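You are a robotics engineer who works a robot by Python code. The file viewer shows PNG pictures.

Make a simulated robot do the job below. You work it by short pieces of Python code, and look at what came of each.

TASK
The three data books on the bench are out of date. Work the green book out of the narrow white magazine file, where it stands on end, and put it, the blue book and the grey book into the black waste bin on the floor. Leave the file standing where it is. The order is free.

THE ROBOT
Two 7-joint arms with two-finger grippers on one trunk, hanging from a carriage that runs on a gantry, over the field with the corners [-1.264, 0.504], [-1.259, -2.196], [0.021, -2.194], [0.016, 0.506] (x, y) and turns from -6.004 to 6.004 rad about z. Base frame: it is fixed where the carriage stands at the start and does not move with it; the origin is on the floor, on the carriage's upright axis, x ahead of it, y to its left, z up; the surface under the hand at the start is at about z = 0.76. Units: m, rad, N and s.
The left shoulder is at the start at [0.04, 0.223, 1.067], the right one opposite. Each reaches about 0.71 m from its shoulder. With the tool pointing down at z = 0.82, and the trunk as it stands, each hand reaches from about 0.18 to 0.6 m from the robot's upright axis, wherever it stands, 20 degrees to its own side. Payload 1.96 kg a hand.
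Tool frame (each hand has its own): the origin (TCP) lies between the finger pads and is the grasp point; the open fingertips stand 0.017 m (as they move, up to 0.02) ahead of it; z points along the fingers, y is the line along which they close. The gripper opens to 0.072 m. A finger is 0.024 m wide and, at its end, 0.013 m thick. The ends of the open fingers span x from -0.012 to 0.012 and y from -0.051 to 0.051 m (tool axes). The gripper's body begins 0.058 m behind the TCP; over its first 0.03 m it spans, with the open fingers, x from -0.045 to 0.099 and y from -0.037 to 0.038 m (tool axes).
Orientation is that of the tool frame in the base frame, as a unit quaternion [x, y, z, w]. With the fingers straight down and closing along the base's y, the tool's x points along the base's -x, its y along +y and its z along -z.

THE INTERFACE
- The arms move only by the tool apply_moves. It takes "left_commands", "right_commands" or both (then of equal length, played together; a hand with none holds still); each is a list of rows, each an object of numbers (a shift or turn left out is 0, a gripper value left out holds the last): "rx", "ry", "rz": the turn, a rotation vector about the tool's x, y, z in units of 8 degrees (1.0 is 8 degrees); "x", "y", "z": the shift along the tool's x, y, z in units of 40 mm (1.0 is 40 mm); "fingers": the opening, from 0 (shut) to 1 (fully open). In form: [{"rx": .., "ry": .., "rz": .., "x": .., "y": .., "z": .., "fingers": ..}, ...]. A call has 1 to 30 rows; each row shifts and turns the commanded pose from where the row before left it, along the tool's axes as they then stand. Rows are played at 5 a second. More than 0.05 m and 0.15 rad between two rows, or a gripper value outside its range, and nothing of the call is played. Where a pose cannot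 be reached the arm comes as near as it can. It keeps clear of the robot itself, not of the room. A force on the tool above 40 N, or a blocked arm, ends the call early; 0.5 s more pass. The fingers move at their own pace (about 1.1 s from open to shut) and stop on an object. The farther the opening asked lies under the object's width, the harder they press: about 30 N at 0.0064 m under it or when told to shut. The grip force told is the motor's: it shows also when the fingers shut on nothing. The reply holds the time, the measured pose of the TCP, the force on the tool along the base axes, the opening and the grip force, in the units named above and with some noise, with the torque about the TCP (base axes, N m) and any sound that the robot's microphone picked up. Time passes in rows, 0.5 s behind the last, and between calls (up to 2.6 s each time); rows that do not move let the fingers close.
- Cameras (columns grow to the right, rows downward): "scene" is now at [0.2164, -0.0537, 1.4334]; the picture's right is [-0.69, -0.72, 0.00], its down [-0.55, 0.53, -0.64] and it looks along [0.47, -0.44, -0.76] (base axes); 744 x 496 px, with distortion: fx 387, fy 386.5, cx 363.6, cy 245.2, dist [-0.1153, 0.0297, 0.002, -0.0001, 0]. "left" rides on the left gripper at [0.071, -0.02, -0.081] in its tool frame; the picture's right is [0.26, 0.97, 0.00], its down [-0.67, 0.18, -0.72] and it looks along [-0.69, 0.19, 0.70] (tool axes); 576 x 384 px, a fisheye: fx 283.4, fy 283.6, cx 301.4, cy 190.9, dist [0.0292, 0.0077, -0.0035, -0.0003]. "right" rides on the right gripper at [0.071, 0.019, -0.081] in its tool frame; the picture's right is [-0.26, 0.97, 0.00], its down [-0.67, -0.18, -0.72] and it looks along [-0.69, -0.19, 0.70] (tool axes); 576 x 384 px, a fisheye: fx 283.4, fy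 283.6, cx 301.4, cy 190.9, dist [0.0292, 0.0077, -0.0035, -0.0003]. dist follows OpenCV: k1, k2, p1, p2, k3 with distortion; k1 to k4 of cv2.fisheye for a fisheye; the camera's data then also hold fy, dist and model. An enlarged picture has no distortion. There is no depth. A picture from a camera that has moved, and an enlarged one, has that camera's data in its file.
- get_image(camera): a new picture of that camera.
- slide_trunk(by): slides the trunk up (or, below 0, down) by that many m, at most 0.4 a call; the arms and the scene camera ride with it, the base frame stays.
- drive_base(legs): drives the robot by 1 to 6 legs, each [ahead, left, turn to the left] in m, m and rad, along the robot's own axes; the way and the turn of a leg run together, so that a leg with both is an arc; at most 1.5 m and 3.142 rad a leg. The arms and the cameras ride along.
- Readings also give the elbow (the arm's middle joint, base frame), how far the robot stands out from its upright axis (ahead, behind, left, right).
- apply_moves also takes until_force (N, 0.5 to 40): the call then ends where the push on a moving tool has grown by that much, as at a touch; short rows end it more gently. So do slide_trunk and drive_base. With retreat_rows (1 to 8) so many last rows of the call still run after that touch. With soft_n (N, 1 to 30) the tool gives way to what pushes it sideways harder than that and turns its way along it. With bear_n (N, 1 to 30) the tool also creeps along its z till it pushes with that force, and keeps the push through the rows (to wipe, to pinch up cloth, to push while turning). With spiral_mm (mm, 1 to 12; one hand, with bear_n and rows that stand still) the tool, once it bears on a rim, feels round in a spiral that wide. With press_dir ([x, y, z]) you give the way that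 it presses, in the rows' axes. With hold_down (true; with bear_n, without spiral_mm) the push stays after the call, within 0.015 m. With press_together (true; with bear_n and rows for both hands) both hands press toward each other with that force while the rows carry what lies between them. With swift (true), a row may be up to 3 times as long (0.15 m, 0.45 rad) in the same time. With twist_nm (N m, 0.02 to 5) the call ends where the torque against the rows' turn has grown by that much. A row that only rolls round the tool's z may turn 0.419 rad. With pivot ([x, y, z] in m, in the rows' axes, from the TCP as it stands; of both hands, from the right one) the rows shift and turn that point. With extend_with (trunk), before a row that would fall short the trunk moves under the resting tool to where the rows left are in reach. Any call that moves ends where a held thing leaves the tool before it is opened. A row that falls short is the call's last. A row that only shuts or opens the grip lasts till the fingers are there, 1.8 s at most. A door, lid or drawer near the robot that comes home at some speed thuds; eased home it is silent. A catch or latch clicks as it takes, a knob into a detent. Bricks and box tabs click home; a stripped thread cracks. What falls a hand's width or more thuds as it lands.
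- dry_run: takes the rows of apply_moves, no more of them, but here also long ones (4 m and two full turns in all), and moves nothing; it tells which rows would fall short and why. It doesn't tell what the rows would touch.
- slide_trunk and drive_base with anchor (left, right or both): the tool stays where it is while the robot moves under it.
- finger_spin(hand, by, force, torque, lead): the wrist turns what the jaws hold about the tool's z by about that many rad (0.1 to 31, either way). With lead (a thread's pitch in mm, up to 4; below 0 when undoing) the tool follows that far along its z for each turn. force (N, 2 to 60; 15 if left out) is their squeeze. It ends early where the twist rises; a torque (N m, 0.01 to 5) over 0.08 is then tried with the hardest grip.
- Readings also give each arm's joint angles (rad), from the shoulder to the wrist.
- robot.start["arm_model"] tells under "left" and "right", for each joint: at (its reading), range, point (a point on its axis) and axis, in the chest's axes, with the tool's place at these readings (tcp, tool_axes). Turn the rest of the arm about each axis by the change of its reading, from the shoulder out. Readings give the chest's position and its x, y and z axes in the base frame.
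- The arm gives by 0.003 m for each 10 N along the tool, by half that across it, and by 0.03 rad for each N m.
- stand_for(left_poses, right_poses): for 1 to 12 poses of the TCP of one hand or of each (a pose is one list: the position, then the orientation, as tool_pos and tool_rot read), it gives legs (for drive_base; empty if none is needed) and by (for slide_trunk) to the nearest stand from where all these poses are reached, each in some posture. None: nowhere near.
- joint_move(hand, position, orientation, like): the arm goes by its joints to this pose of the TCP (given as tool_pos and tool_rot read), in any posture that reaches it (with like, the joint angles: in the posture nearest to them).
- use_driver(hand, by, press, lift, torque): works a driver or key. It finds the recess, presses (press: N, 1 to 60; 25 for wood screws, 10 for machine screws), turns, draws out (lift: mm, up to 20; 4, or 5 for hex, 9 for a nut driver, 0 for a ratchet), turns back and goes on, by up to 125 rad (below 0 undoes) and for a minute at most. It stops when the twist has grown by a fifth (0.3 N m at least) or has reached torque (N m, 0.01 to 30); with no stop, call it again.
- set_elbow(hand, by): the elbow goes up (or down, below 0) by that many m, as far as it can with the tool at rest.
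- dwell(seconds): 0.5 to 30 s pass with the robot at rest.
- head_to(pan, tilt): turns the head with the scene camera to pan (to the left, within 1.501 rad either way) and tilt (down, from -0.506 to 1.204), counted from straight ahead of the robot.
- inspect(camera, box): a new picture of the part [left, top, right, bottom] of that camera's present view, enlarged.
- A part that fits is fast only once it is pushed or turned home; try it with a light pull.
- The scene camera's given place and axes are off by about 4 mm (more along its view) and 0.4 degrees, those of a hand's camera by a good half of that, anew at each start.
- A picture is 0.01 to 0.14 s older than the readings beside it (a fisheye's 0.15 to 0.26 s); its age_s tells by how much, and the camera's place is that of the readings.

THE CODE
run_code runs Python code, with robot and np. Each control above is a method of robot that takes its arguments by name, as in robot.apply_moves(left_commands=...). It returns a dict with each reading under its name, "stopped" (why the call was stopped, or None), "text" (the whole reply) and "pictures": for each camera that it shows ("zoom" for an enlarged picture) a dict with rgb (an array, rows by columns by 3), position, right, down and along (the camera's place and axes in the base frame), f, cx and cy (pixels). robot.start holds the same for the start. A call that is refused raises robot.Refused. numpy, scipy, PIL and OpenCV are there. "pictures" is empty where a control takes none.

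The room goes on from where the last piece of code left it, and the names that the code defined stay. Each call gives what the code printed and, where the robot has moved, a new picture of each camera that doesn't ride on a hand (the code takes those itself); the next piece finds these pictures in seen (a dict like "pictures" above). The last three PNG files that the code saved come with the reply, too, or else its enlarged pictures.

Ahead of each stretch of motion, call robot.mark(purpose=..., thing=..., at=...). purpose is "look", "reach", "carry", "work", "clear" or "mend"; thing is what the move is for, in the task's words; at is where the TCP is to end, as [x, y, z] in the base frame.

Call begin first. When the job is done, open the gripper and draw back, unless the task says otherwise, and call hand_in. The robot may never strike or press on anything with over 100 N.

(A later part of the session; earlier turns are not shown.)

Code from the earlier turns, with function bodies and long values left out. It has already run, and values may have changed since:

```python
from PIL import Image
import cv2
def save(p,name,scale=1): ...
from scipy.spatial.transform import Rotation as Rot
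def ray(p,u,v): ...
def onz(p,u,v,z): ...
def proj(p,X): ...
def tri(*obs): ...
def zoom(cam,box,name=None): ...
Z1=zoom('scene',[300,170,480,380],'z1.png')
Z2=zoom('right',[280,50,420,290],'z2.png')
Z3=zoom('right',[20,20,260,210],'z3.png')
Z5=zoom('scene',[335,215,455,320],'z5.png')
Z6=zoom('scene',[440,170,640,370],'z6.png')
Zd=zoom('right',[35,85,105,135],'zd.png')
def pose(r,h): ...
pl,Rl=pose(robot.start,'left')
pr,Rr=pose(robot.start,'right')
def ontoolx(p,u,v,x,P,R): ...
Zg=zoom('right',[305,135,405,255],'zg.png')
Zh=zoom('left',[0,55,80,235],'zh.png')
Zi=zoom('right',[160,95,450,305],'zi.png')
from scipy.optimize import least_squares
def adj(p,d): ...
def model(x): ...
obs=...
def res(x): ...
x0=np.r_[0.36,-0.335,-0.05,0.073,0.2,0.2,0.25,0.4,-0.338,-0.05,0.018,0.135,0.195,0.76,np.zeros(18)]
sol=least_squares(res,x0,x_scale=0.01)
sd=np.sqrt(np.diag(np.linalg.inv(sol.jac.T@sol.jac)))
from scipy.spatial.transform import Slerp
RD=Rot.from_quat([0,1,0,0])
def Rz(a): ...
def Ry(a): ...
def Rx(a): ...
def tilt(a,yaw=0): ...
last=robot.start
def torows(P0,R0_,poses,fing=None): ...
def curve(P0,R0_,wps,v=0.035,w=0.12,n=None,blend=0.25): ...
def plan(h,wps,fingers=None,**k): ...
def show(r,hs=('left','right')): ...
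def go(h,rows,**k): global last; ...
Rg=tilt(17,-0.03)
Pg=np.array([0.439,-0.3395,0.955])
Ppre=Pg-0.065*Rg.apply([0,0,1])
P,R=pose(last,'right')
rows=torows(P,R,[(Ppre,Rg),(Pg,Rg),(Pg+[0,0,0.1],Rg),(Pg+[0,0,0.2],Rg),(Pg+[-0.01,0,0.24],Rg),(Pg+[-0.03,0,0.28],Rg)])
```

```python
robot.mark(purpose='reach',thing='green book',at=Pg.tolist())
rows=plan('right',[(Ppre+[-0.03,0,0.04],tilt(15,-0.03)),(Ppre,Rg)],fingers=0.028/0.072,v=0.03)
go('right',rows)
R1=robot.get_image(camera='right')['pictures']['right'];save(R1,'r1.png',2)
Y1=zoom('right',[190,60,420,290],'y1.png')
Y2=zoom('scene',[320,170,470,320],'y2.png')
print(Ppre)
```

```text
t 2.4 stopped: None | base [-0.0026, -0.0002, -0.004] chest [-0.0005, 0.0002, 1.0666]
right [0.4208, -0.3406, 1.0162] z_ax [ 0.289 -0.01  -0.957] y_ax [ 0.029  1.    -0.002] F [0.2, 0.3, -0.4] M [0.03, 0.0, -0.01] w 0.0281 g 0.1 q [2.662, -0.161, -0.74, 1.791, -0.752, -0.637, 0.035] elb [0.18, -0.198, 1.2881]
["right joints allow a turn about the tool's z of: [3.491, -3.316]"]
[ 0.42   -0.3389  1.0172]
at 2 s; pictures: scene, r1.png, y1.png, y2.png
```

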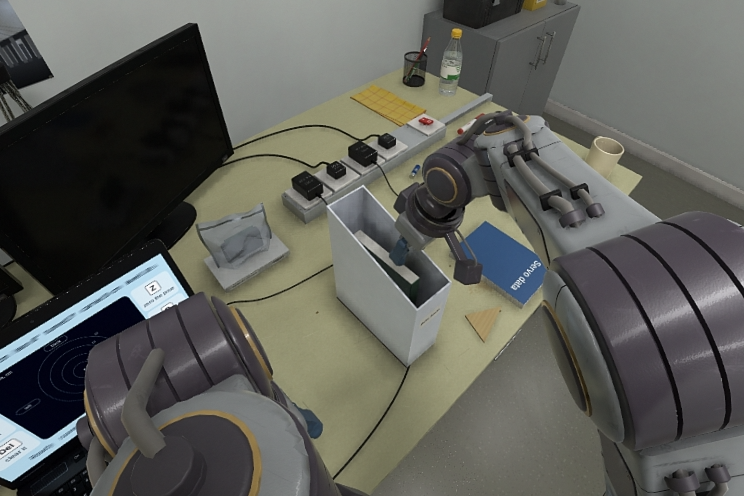

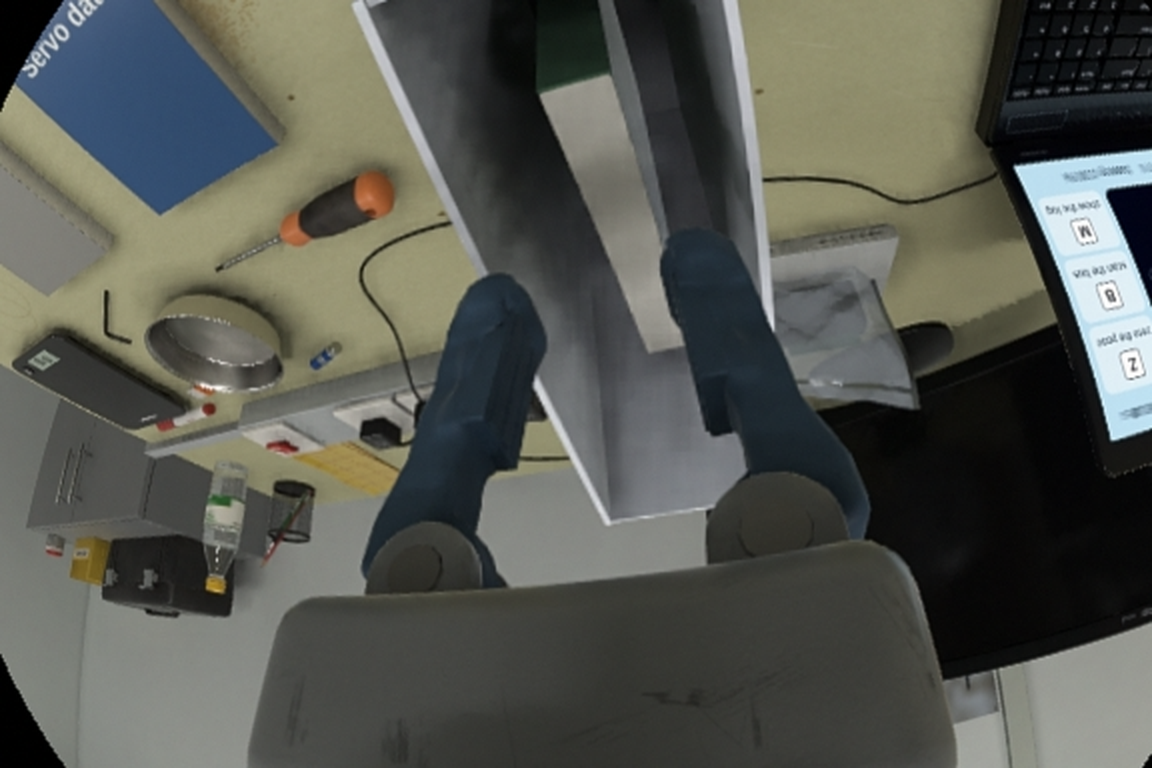

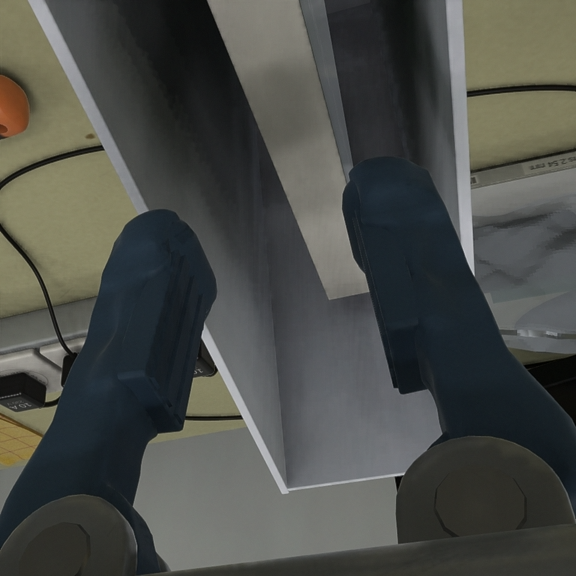

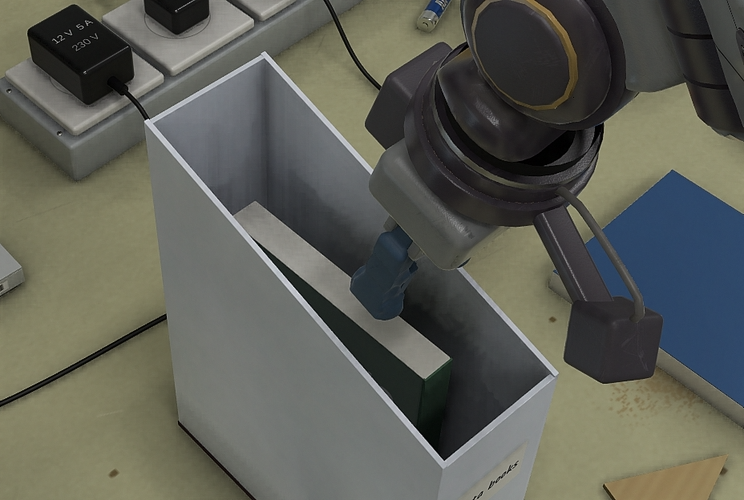

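```python
P,R=pose(last,'right')
def tool(X): return R.inv().apply(np.array(X)-P)
print('cam',tool(R1['position']))
for n,a,b in [('kfm',(Zg,252,208),(R1,539/2,95/2)),('kfp',(Zg,330,195),(R1,609/2,74/2)),('kbm',(Zg,306,513),(Y1,329,300)),('ftm',(Zg,106,114),(R1,352/2,3/2))]:
    X,e=tri(a,b);print(n,X,e,tool(X))
for u,v in [(207,0),(270,150),(329,300),(299,0),(345,175)]: X=onz(Y1,u,v,0.9555);print('book',X,tool(X))
def onrim(p,u,v):
    o,d=ray(p,u,v);n=np.array([-0.295,0,1]);return o+d*((np.array([0.361,0,0.9603])-o)@n)/(d@n)
for u,v in [(43,0),(148,208),(288,488),(446,0),(459,230)]: X=onrim(Y1,u,v);print('rim in',X,tool(X))
for u,v in [(428,170),(470,265),(503,345),(560,405),(343,200),(216,290),(395,385),(183,428)]: print('fing',ontoolx(Y1,u,v,0.008,P,R),ontoolx(Y1,u,v,-0.009,P,R))
```

```text
cam [ 0.0719  0.0198 -0.0808]
kfm [ 0.4042 -0.3465  0.9489] [0.0001, 0.0001] [ 0.0352 -0.0062  0.0597]
kfp [ 0.4028 -0.3283  0.951 ] [0.0002, 0.0002] [0.0364 0.0119 0.0571]
kbm [ 0.5439 -0.3491  0.9453] [0.0003, 0.0003] [-0.0975 -0.0048  0.1035]
ftm [ 0.3615 -0.3726  0.9556] [0.0, 0.0] [ 0.0734 -0.0336  0.0412]
book [ 0.4033 -0.3451  0.9555] [ 0.0341 -0.0049  0.0531]
book [ 0.4469 -0.3451  0.9555] [-0.0075 -0.0037  0.0657]
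book [ 0.5272 -0.3466  0.9555] [-0.0844 -0.0029  0.0889]
book [ 0.4093 -0.3277  0.9555] [0.0289 0.0126 0.0547]
book [ 0.4631 -0.3285  0.9555] [-0.0226  0.0134  0.0702]
rim in [ 0.3863 -0.3691  0.9678] [ 0.0462 -0.0294  0.0367]
rim in [ 0.4293 -0.3702  0.9804] [ 0.0014 -0.0292  0.037 ]
rim in [ 0.5499 -0.3737  1.016 ] [-0.1244 -0.0294  0.0378]
rim in [ 0.4054 -0.3021  0.9734] [0.0281 0.0382 0.0361]
rim in [ 0.4539 -0.3042  0.9877] [-0.0225  0.0374  0.0365]
fing [0.008  0.0299 0.0168] [-0.009   0.0327  0.0427]
fing [ 0.008   0.0316 -0.0098] [-0.009   0.0347  0.009 ]
fing [ 0.008   0.0323 -0.026 ] [-0.009   0.0356 -0.0115]
fing [ 0.008   0.0361 -0.0364] [-0.009   0.0405 -0.0246]
fing [0.008  0.0145 0.0135] [-0.009   0.0131  0.0386]
fing [ 0.008  -0.008  -0.0037] [-0.009  -0.0154  0.0167]
fing [ 0.008   0.0181 -0.0295] [-0.009   0.0176 -0.0159]
fing [ 0.008  -0.0107 -0.0308] [-0.009  -0.0188 -0.0175]
at 2 s; pictures: none, as the robot has not moved
```

```python
def adj(p,d):
    q=dict(p);B=np.array([p['right'],p['down'],p['along']]).T;Rr_=Rot.from_rotvec(B@d[3:6]);q['position']=np.array(p['position'])+B@d[:3]
    for k in('right','down','along'): q[k]=Rr_.apply(p[k])
    return q
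obs+= [(1,R1,'kfm',269.3,47.3),(1,R1,'kfp',304.3,36.8),(1,Y1,'kbm',329,300),(1,R1,'ftm',176,1.5),(1,Y1,'btm',281,494)]
sol=least_squares(res,x0,x_scale=0.01);sd=np.sqrt(np.diag(np.linalg.inv(sol.jac.T@sol.jac)))
print([(n,round(a,4),round(b,4)) for n,a,b in zip('fx,fy,fa,W,D,h1,h2,bx,by,ba,T,Lb,H,zt'.split(','),sol.x,sd)])
CAL=sol.x[14:].reshape(3,6);print(CAL);print(sol.fun.round(1))
for k,v in model(sol.x).items(): print(k,v,tool(v))
```

```text
[('fx', np.float64(0.3646), np.float64(0.0015)), ('fy', np.float64(-0.337), np.float64(0.0019)), ('fa', np.float64(-0.0363), np.float64(0.0027)), ('W', np.float64(0.0746), np.float64(0.0005)), ('D', np.float64(0.2011), np.float64(0.0012)), ('h1', np.float64(0.2022), np.float64(0.0014)), ('h2', np.float64(0.2614), np.float64(0.0015)), ('bx', np.float64(0.4045), np.float64(0.0016)), ('by', np.float64(-0.3391), np.float64(0.0019)), ('ba', np.float64(-0.0145), np.float64(0.0029)), ('T', np.float64(0.0183), np.float64(0.0003)), ('Lb', np.float64(0.1336), np.float64(0.0008)), ('H', np.float64(0.197), np.float64(0.0013)), ('zt', np.float64(0.7554), np.float64(0.0026))]
[[ 0.0055  0.0015  0.0006  0.0003 -0.0106  0.0002]
 [-0.0011  0.0015  0.0012 -0.0054  0.0004 -0.0035]
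 [ 0.0016  0.0034  0.0039 -0.0093  0.0046 -0.0006]]
[ 1.  -0.7  0.8  0.6 -0.6  0.8 -0.3  0.  -2.4 -0.1 -1.2 -0.4  0.2  0.1
  0.6 -0.2 -1.  -0.3  0.4  0.5  0.7 -0.6  0.5  0.7 -1.3  0.6 -0.3  0.
 -0.2 -0.8  0.9  0.3  0.3 -0.7 -1.1 -0.9  0.3 -0.1 -0.1  0.   1.   2.6
 -0.2  0.5  0.4  0.3  0.   0.3 -0.3 -0.3  0.9  0.  -1.   1.1  0.1  0.2
 -0.5  0.4  1.4  0.4  0.2  0.1 -1.8  0.  -0.5  0.6  0.5 -1.5  0.1 -1.
  0.7  1.4  1.6 -2.6  1.3 -0.2 -1.1]
ftp [ 0.3659 -0.2997  0.9576] [0.0705 0.0394 0.0398]
fbp [ 0.3659 -0.2997  0.7554] [0.1289 0.0398 0.2334]
btp [ 0.5669 -0.307   1.0168] [-0.1391  0.0378  0.0413]
bbp [ 0.5669 -0.307   0.7554] [-0.0636  0.0383  0.2915]
ftm [ 0.3632 -0.3743  0.9576] [ 0.0711 -0.0352  0.0398]
fbm [ 0.3632 -0.3743  0.7554] [ 0.1295 -0.0348  0.2334]
btm [ 0.5642 -0.3815  1.0168] [-0.1385 -0.0368  0.0413]
bbm [ 0.5642 -0.3815  0.7554] [-0.063  -0.0364  0.2915]
kfp [ 0.4046 -0.33    0.9524] [0.0342 0.0102 0.0563]
kbp [ 0.5382 -0.3319  0.9524] [-0.0937  0.0121  0.0949]
kfm [ 0.4043 -0.3483  0.9524] [ 0.034  -0.008   0.0564]
kbm [ 0.538  -0.3502  0.9524] [-0.0939 -0.0061  0.095 ]
at 2 s; pictures: none, as the robot has not moved
```

```python
rows=[dict(y=0.0023/0.04,z=0.006/0.04)]+[dict(z=0.005/0.04) for _ in range(12)]
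go('right',rows,until_force=3.5)
R2=robot.get_image(camera='right')['pictures']['right'];save(R2,'r2.png',2)
Y2=zoom('scene',[320,170,470,320],'y2.png')
```

```text
t 5.5 stopped: None | base [-0.0026, -0.0002, -0.004] chest [-0.0005, 0.0002, 1.0666]
right [0.439, -0.336, 0.9542] z_ax [ 0.289 -0.012 -0.957] y_ax [ 0.029  1.    -0.004] F [0.4, 0.4, -0.3] M [0.01, 0.01, 0.04] w 0.0281 g 0.1 q [2.505, -0.145, -0.684, 1.792, -0.686, -0.469, 0.024] elb [0.212, -0.2007, 1.2665]
["right joints allow a turn about the tool's z of: [3.665, -3.316]"]
at 6 s; pictures: scene, r2.png, y2.png
```

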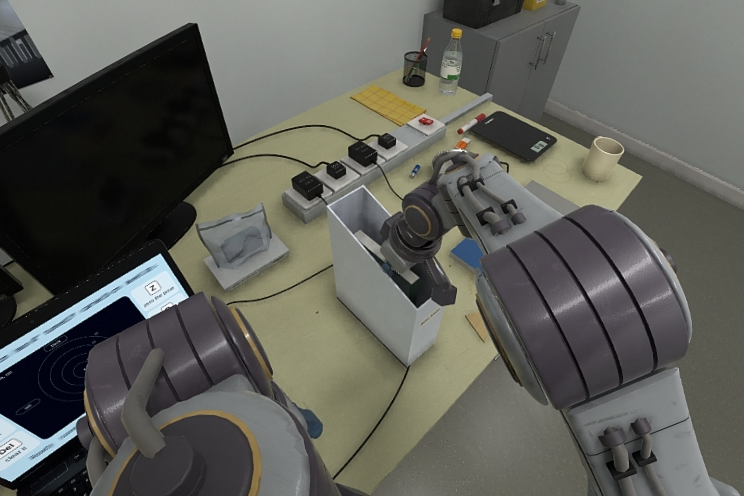

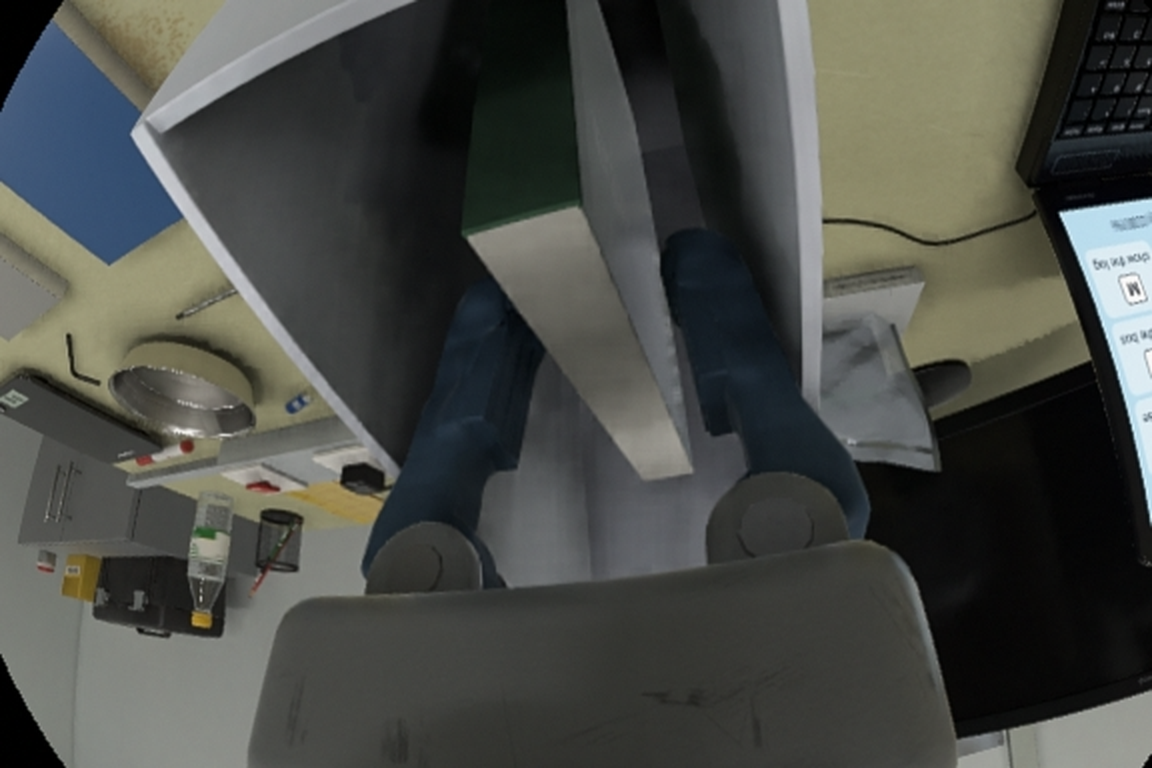

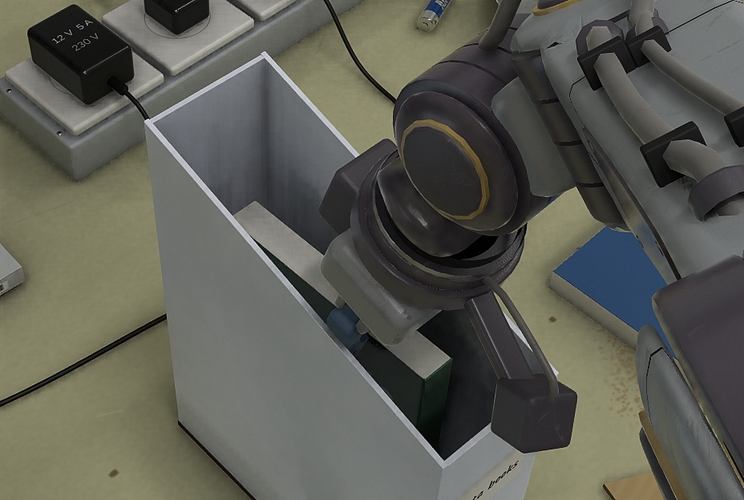

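```python
P,R=pose(last,'right')
for n,a,b in [('kfm',(R2,463/2,236/2),(R1,539/2,95/2)),('kfp',(R2,581/2,204/2),(R1,609/2,74/2)),('kbm',(R2,641/2,479/2),(Y1,329,300)),('ftm',(R2,130/2,133/2),(R1,352/2,3/2))]:
    X,e=tri(a,b);print(n,X,e,tool(X))
print(tool(R2['position']))
```

```text
kfm [ 0.4006 -0.3459  0.954 ] [0.0007, 0.0007] [ 0.0365 -0.011  -0.0108]
kfp [ 0.4018 -0.3285  0.9525] [0.0003, 0.0003] [ 0.0363  0.0064 -0.0092]
kbm [ 0.5372 -0.3492  0.9492] [0.0012, 0.0012] [-0.0929 -0.0103  0.0333]
ftm [ 0.36   -0.3705  0.9601] [0.0002, 0.0002] [ 0.073  -0.0368 -0.028 ]
[ 0.0722  0.019  -0.0812]
at 6 s; pictures: none, as the robot has not moved
```

```python
go('right',[dict(y=-0.0017/0.04,z=0.003/0.04),dict(fingers=0.0),dict()])
if 0.012<last['right_gripper_width']<0.022:
    P,R=pose(last,'right')
    robot.mark(purpose='work',thing='green book',at=(P+[0,0,0.26]).tolist())
    go('right',plan('right',[(P+[0,0,0.26],R)],v=0.016))
R3=robot.get_image(camera='right')['pictures']['right'];save(R3,'r3.png',2)
```

```text
t 6.8 stopped: None | base [-0.0026, -0.0002, -0.004] chest [-0.0005, 0.0002, 1.0666]
right [0.4406, -0.3377, 0.9509] z_ax [ 0.289 -0.012 -0.957] y_ax [ 0.029  1.    -0.004] F [0.9, 0.1, -1.5] M [0.0, -0.01, 0.02] w 0.018 g 30.0 q [2.492, -0.138, -0.682, 1.784, -0.682, -0.464, 0.023] elb [0.2147, -0.204, 1.2633]
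["right joints allow a turn about the tool's z of: [3.665, -3.316]"]
t 11.0 stopped: None | base [-0.0026, -0.0002, -0.004] chest [-0.0006, 0.0003, 1.0671]
right [0.4391, -0.3396, 1.2126] z_ax [ 0.287 -0.01  -0.958] y_ax [ 0.027  1.    -0.002] F [-0.7, -0.2, -2.7] M [-0.01, 0.08, 0.02] w 0.018 g 29.7 q [2.808, 0.182, -0.375, 1.0, -0.735, -1.468, 0.351] elb [0.1466, -0.2814, 1.2991]
["right joints allow a turn about the tool's z of: [4.538, -4.014]"]
at 11 s; pictures: scene, r3.png
```

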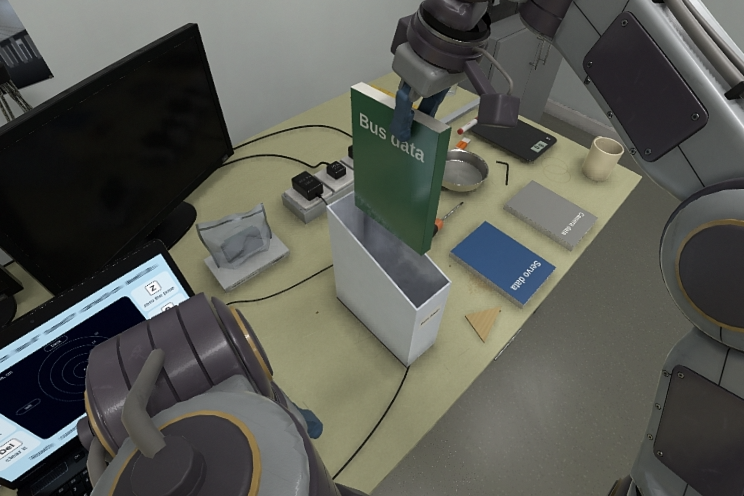

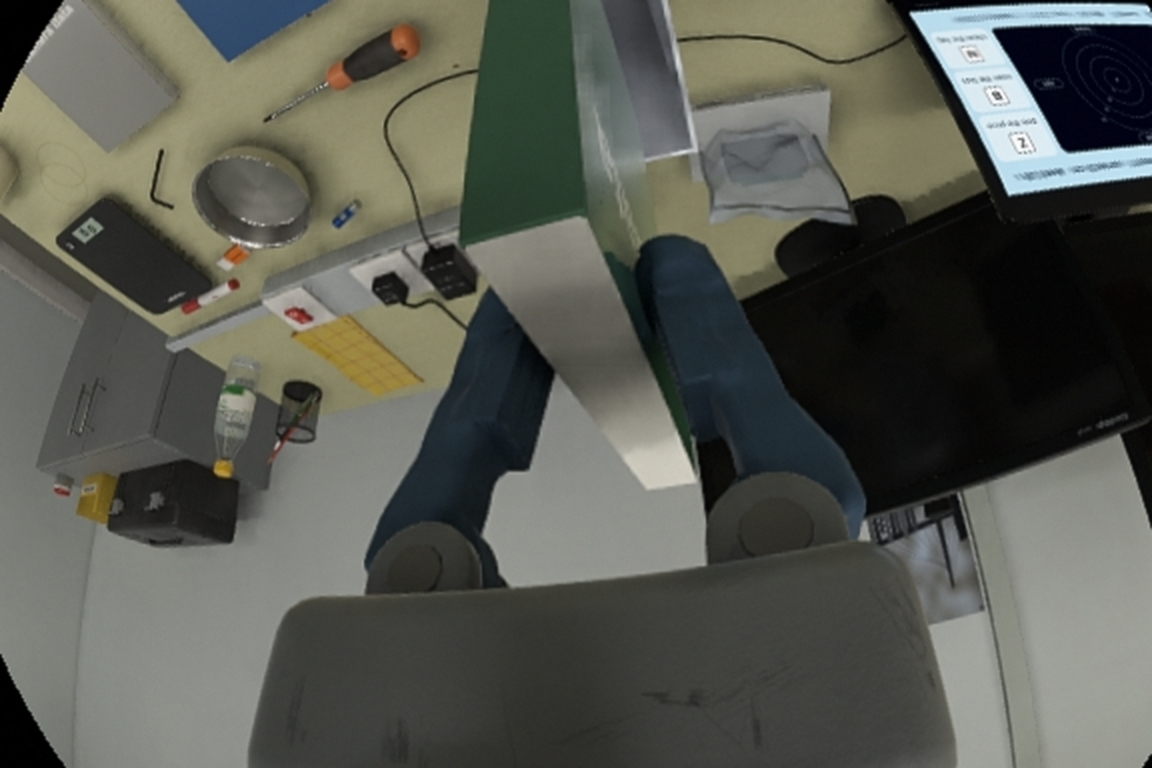

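```python
SB=zoom('scene',[435,160,645,320],'sb.png')
P,R=pose(last,'right')
robot.mark(purpose='carry',thing='green book',at=[0.42,-1.6,0.24])
go('right',plan('right',[(P+[-0.07,-0.01,0.01],R)],v=0.025))
last=robot.drive_base(legs=[[0.0,-1.38,0.0]]);show(last)
last=robot.head_to(pan=-0.6,tilt=1.2);show(last,())
S1=robot.get_image(camera='scene')['pictures']['scene'];save(S1,'s1.png',2)
L1=robot.get_image(camera='left')['pictures']['left'];save(L1,'l1.png',2)
```

```text
t 12.6 stopped: None | base [-0.0026, -0.0002, -0.004] chest [-0.0006, 0.0003, 1.0671]
right [0.3681, -0.35, 1.2195] z_ax [ 0.293 -0.004 -0.956] y_ax [0.026 1.    0.004] F [0.4, -0.2, -2.4] M [0.06, 0.07, -0.02] w 0.018 g 30.1 q [2.958, 0.138, -0.637, 1.145, -1.321, -1.391, 0.714] elb [0.1074, -0.2735, 1.3127]
["right joints allow a turn about the tool's z of: [2.269, -3.84]"]
t 19.2 stopped: None | base [0.0018, -1.3639, 0.004] chest [0.0019, -1.3639, 1.0673]
left [0.3108, -1.401, 1.0979] z_ax [-0.     0.002 -1.   ] y_ax [-0.002  1.     0.002] F [-0.7, -0.4, -0.4] M [0.02, 0.0, 0.0] w 0.0717 g 0.1 q [2.784, -0.187, 1.047, 1.403, 0.92, -1.293, 0.143] elb [0.1425, -1.2134, 1.298]
right [0.371, -1.7144, 1.2206] z_ax [ 0.293 -0.006 -0.956] y_ax [0.024 1.    0.002] F [0.5, -0.6, -3.3] M [0.0, 0.12, -0.01] w 0.018 g 29.8 q [2.958, 0.14, -0.637, 1.143, -1.321, -1.391, 0.716] elb [0.1094, -1.6377, 1.3139]
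t 20.4 stopped: None | base [0.0018, -1.3636, 0.004] chest [0.0011, -1.3641, 1.0672]
at 20 s; pictures: scene, sb.png, s1.png, l1.png
```

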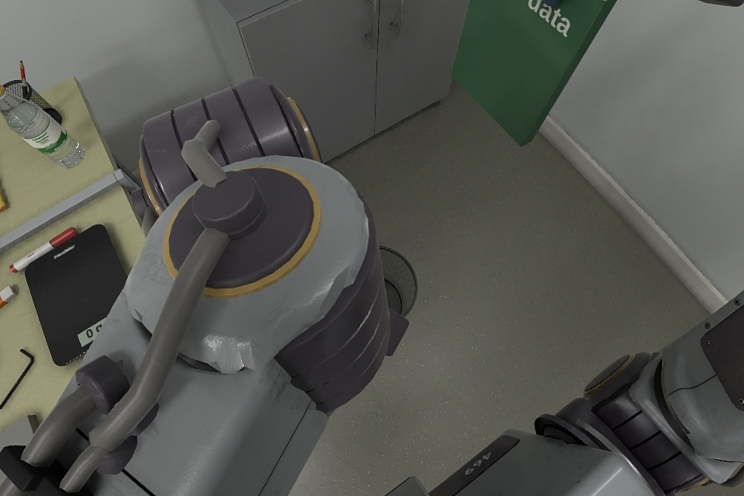

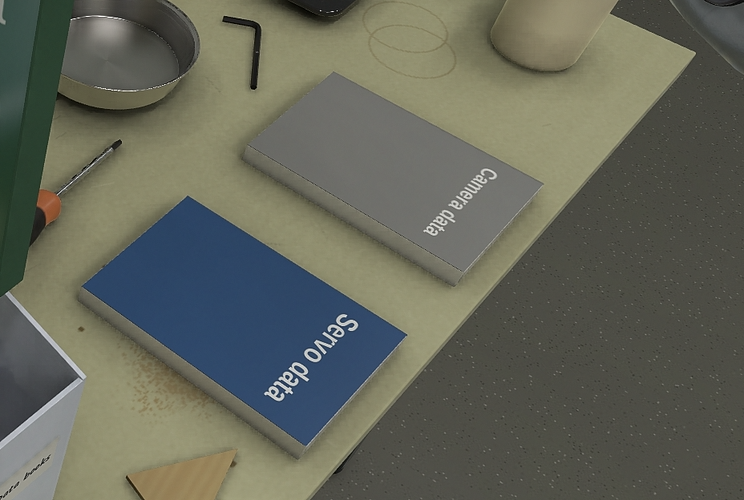

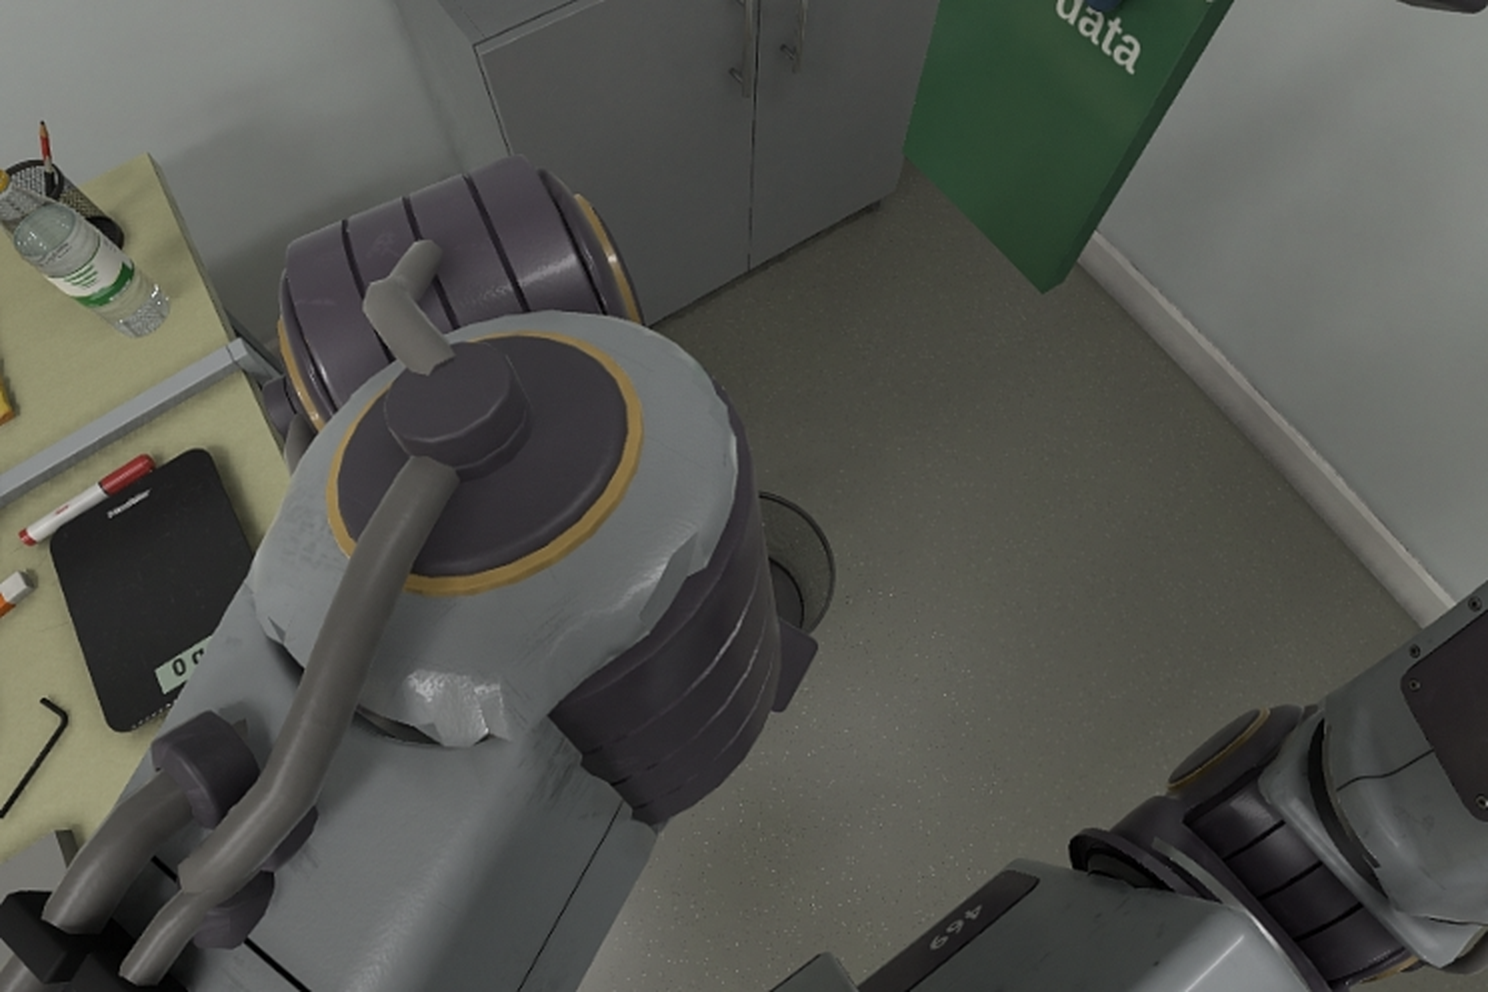

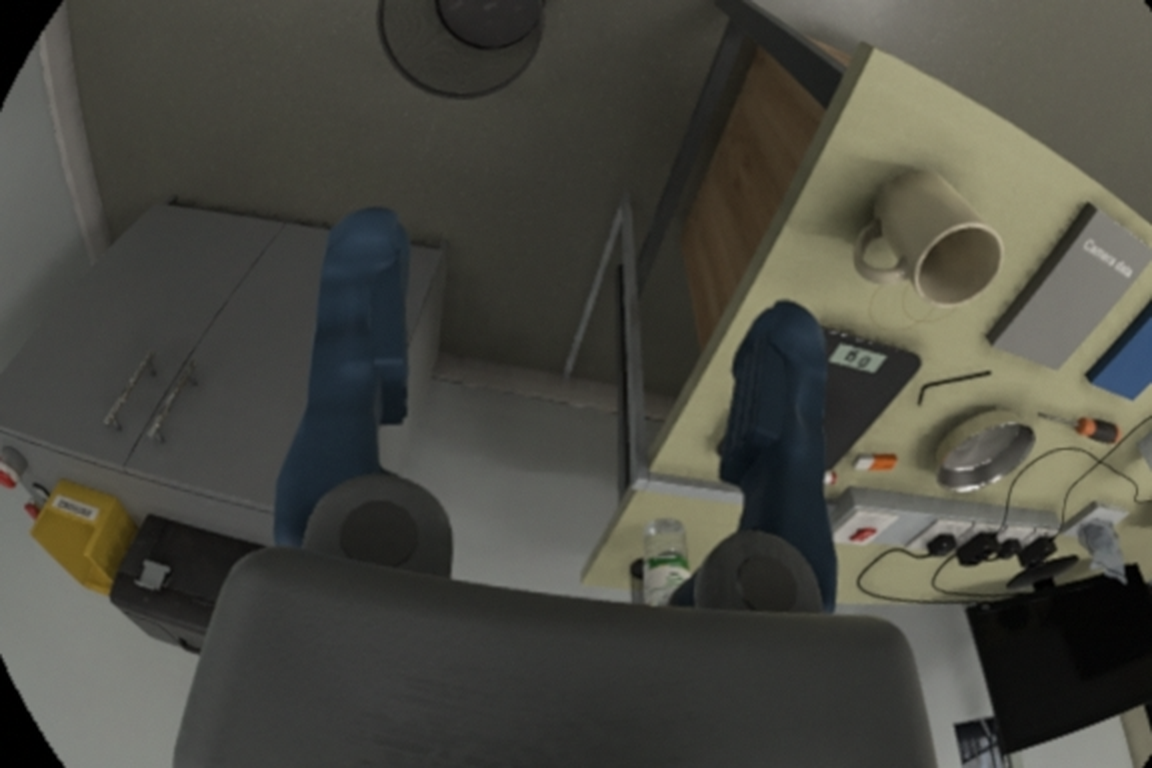

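```python
B1=zoom('left',[175,0,285,60],'b1.png')
B2=zoom('scene',[360,235,440,335],'b2.png')
print(S1['position'],L1['position'])
print('bench end',[onz(L1,u/2,v/2,0.757) for u,v in [(875,48),(650,470),(590,585)]])
print('cabinet',[onz(L1,u/2,v/2,0) for u,v in [(445,243),(172,200)]])
```

```text
[ 0.2081 -1.395   1.4115] [ 0.2395 -1.4208  1.1817]
bench end [array([ 0.2586, -1.204 ,  0.757 ]), array([ 0.8006, -1.205 ,  0.757 ]), array([ 1.173 , -1.1903,  0.757 ])]
cabinet [array([ 1.0386, -1.6087,  0.    ]), array([ 1.043 , -2.3985,  0.    ])]
at 20 s; pictures: b1.png, b2.png
```

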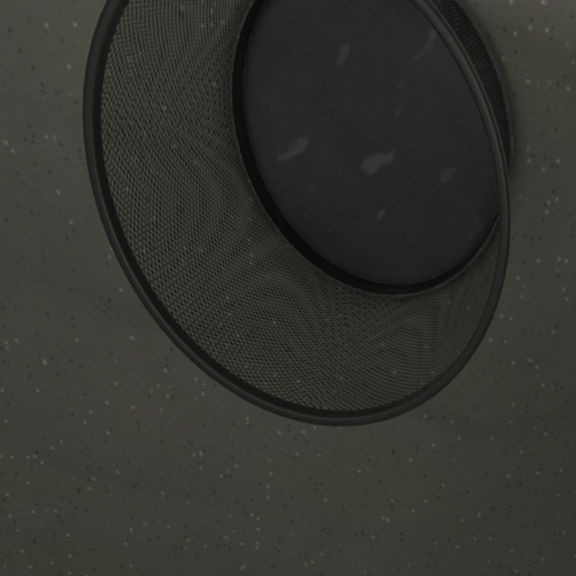

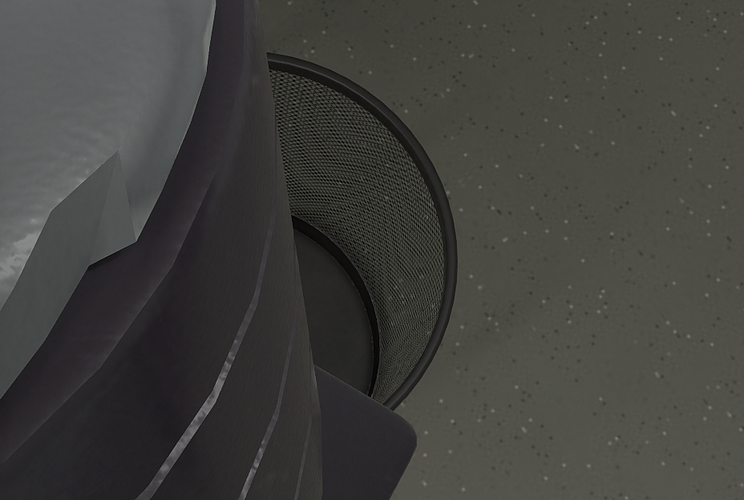

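```python
cS=lambda p:adj(p,CAL[0]);cR=lambda p:adj(p,CAL[1]);cL=lambda p:adj(p,CAL[2])
rim=[(cL(B1),u,v) for u,v in [(106,5),(90,110),(122,258),(200,365),(330,420),(440,385),(503,270),(500,160),(430,5)]]+[(cS(B2),u,v) for u,v in [(272,60),(370,103),(449,255),(430,355),(392,403)]]+[(cR(Zd),u,v) for u,v in [(122,375),(135,347),(175,334),(230,341)]]
bot=[(cL(B1),u,v) for u,v in [(268,5),(243,80),(275,200),(340,268),(400,285),(460,265)]]+[(cS(B2),u,v) for u,v in [(298,232),(350,280),(372,345)]]+[(cR(Zd),u,v) for u,v in [(410,236)]]
def rb(x):
    return [np.hypot(*(onz(p,u,v,x[2])[:2]-x[:2]))-x[3] for p,u,v in rim]+[np.hypot(*(onz(p,u,v,0.005)[:2]-x[:2]))-x[4] for p,u,v in bot]
sb=least_squares(rb,[0.44,-1.55,0.3,0.14,0.1]);print(sb.x,sb.fun.round(3))
for z in (0.776,):
    print('blue',[onz(cS(SB),u,v,z) for u,v in [(188,196),(81,288),(304,447),(408,337)]])
    print('grey',[onz(cS(SB),u,v,z) for u,v in [(333,72),(245,145),(461,274),(544,185)]])
    print('blue R',[onz(cR(Z3),u,v,z) for u,v in [(454,440),(534,421),(457,289),(354,322)]])
    print('grey R',[onz(cR(Z3),u,v,z) for u,v in [(334,467),(403,455),(295,340),(210,368)]])
print('bottom',onz(cS(SB),299,458,0.757),onz(cS(SB),456,286,0.757),onz(cS(SB),79,299,0.757))
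print('edge',onz(cS(SB),305,499,0.757),onz(cS(SB),695,54,0.757),[onz(cR(Z3),u,v,0.757) for u,v in [(53,399),(200,348),(400,281),(575,222)]])
```

```text
[ 0.4477 -1.5842  0.2911  0.1271  0.1042] [ 0.003 -0.001 -0.001 -0.    -0.003 -0.002 -0.    -0.     0.003 -0.001
 -0.001  0.     0.002  0.001  0.001  0.001  0.    -0.002 -0.004 -0.001
 -0.001  0.001  0.002  0.003  0.003  0.002  0.    -0.005]
blue [array([ 0.4756, -0.6927,  0.776 ]), array([ 0.4748, -0.5562,  0.776 ]), array([ 0.2865, -0.5558,  0.776 ]), array([ 0.2848, -0.69  ,  0.776 ])]
grey [array([ 0.4765, -0.9111,  0.776 ]), array([ 0.4775, -0.7757,  0.776 ]), array([ 0.2871, -0.773 ,  0.776 ]), array([ 0.2862, -0.9089,  0.776 ])]
blue R [array([ 0.4743, -0.6936,  0.776 ]), array([ 0.4719, -0.5612,  0.776 ]), array([ 0.2843, -0.5596,  0.776 ]), array([ 0.2853, -0.6943,  0.776 ])]
grey R [array([ 0.4755, -0.9173,  0.776 ]), array([ 0.4813, -0.7899,  0.776 ]), array([ 0.285, -0.779,  0.776]), array([ 0.2868, -0.9164,  0.776 ])]
bottom [ 0.2863 -0.5601  0.757 ] [ 0.2861 -0.7797  0.757 ] [ 0.4766 -0.561   0.757 ]
edge [ 0.2666 -0.5356  0.757 ] [ 0.2687 -1.1975  0.757 ] [array([ 0.2705, -1.2126,  0.757 ]), array([ 0.2668, -0.9253,  0.757 ]), array([ 0.2651, -0.6254,  0.757 ]), array([ 0.2636, -0.4195,  0.757 ])]
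at 20 s; pictures: none, as the robot has not moved
```

```python
import itertools
def box(lo,hi,n=3):
    return np.array(list(itertools.product(*[np.linspace(a,b,n) for a,b in zip(lo,hi)])))
def handpts(h):
    s=1 if h=='right' else -1
    B=np.array([[-0.26*s,0.97,0],[-0.67,-0.18*s,-0.72],[-0.69,-0.19*s,0.70]])
    cam=np.array([0.071,0.0195*s,-0.081])+box([-.016,-.016,-.028],[.016,.016,0],2)@B
    body=box([-0.025,-0.038,-0.085],[0.025,0.038,-0.058],2)
    a=np.linspace(0,2*np.pi,16,endpoint=False)
    ring=np.vstack([np.c_[0.046*np.cos(a),0.046*np.sin(a),np.full(16,z)] for z in(-0.088,-0.11)])
    mot=box([-0.07,-0.02,-0.115],[-0.04,0.02,-0.088],2)
    return np.vstack([cam,body,ring,mot])
im=Z6['rgb'].copy()
for X in handpts('right'):
    u,v=proj(cS(Z6),pr+Rr.apply(X));cv2.circle(im,(int(u),int(v)),2,(255,0,0),-1)
Image.fromarray(im).resize((1488,1000)).save('ov.png')
P,R=pose(last,'right')
# green book in the tool frame (from the grasp)
Pq=np.array([0.4406,-0.3377,0.9509]);Rq=tilt(16.8,-0.03)
gb=Rq.inv().apply(box([0.4025,-0.3468,0.758],[0.5365,-0.3286,0.953],2)-Pq);gb[:,1]=np.sign(gb[:,1])*0.009
im=S1['rgb'].copy()
for X in gb:
    u,v=proj(cS(S1),P+R.apply(X));cv2.circle(im,(int(u),int(v)),2,(255,0,0),-1)
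Image.fromarray(im).resize((1488,992)).save('ov2.png')
BC=np.array([0.448,-1.584])
def clear(pts):
    r=np.linalg.norm(pts[:,:2]-BC,axis=1);z=pts[:,2]
    wall=0.104+np.clip(z,0,0.291)*(0.123-0.104)/0.291
    return np.where(z<0.296,wall-r,np.hypot(np.maximum(wall-r,0),z-0.296)).min()
for a in (17,10,5,0):
  for drop in (0.01,0.03,0.05):
   for dy in (0,-0.03,-0.045):
    Rt=tilt(a);b=Rt.apply(gb);z=0.005+drop-b[:,2].min();best=None
    for x in np.arange(0.40,0.50,0.002):
        Pt=np.array([x,BC[1]+dy,z]);c=min(clear(Pt+b),clear(Pt+Rt.apply(handpts('right'))))
        if best is None or c>best[0]: best=(round(c,3),Pt)
    print(a,drop,dy,best)
```

```text
17 0.01 0 (np.float64(-0.0), array([ 0.454, -1.584,  0.208]))
17 0.01 -0.03 (np.float64(-0.003), array([ 0.452, -1.614,  0.208]))
17 0.01 -0.045 (np.float64(-0.008), array([ 0.45 , -1.629,  0.208]))
17 0.03 0 (np.float64(0.001), array([ 0.456, -1.584,  0.228]))
17 0.03 -0.03 (np.float64(-0.002), array([ 0.452, -1.614,  0.228]))
17 0.03 -0.045 (np.float64(-0.006), array([ 0.45 , -1.629,  0.228]))
17 0.05 0 (np.float64(0.006), array([ 0.452, -1.584,  0.248]))
17 0.05 -0.03 (np.float64(0.006), array([ 0.444, -1.614,  0.248]))
17 0.05 -0.045 (np.float64(0.004), array([ 0.438, -1.629,  0.248]))
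10 0.01 0 (np.float64(0.012), array([ 0.458 , -1.584 ,  0.2179]))
10 0.01 -0.03 (np.float64(0.008), array([ 0.454 , -1.614 ,  0.2179]))
10 0.01 -0.045 (np.float64(0.003), array([ 0.452 , -1.629 ,  0.2179]))
10 0.03 0 (np.float64(0.015), array([ 0.454 , -1.584 ,  0.2379]))
10 0.03 -0.03 (np.float64(0.012), array([ 0.45  , -1.614 ,  0.2379]))
10 0.03 -0.045 (np.float64(0.011), array([ 0.444 , -1.629 ,  0.2379]))
10 0.05 0 (np.float64(0.027), array([ 0.444 , -1.584 ,  0.2579]))
10 0.05 -0.03 (np.float64(0.022), array([ 0.442 , -1.614 ,  0.2579]))
10 0.05 -0.045 (np.float64(0.018), array([ 0.438 , -1.629 ,  0.2579]))
5 0.01 0 (np.float64(0.017), array([ 0.454 , -1.584 ,  0.2235]))
5 0.01 -0.03 (np.float64(0.013), array([ 0.45  , -1.614 ,  0.2235]))
5 0.01 -0.045 (np.float64(0.009), array([ 0.448 , -1.629 ,  0.2235]))
5 0.03 0 (np.float64(0.027), array([ 0.444 , -1.584 ,  0.2435]))
5 0.03 -0.03 (np.float64(0.019), array([ 0.444 , -1.614 ,  0.2435]))
5 0.03 -0.045 (np.float64(0.012), array([ 0.446 , -1.629 ,  0.2435]))
5 0.05 0 (np.float64(0.028), array([ 0.444 , -1.584 ,  0.2635]))
5 0.05 -0.03 (np.float64(0.02), array([ 0.444 , -1.614 ,  0.2635]))
5 0.05 -0.045 (np.float64(0.013), array([ 0.446 , -1.629 ,  0.2635]))
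0 0.01 0 (np.float64(0.019), array([ 0.452 , -1.584 ,  0.2275]))
0 0.01 -0.03 (np.float64(0.011), array([ 0.454 , -1.614 ,  0.2275]))
0 0.01 -0.045 (np.float64(0.005), array([ 0.454 , -1.629 ,  0.2275]))
0 0.03 0 (np.float64(0.02), array([ 0.452 , -1.584 ,  0.2475]))
0 0.03 -0.03 (np.float64(0.013), array([ 0.452 , -1.614 ,  0.2475]))
0 0.03 -0.045 (np.float64(0.006), array([ 0.454 , -1.629 ,  0.2475]))
0 0.05 0 (np.float64(0.021), array([ 0.452 , -1.584 ,  0.2675]))
0 0.05 -0.03 (np.float64(0.014), array([ 0.452 , -1.614 ,  0.2675]))
0 0.05 -0.045 (np.float64(0.007), array([ 0.454 , -1.629 ,  0.2675]))
at 20 s; pictures: ov.png, ov2.png
```

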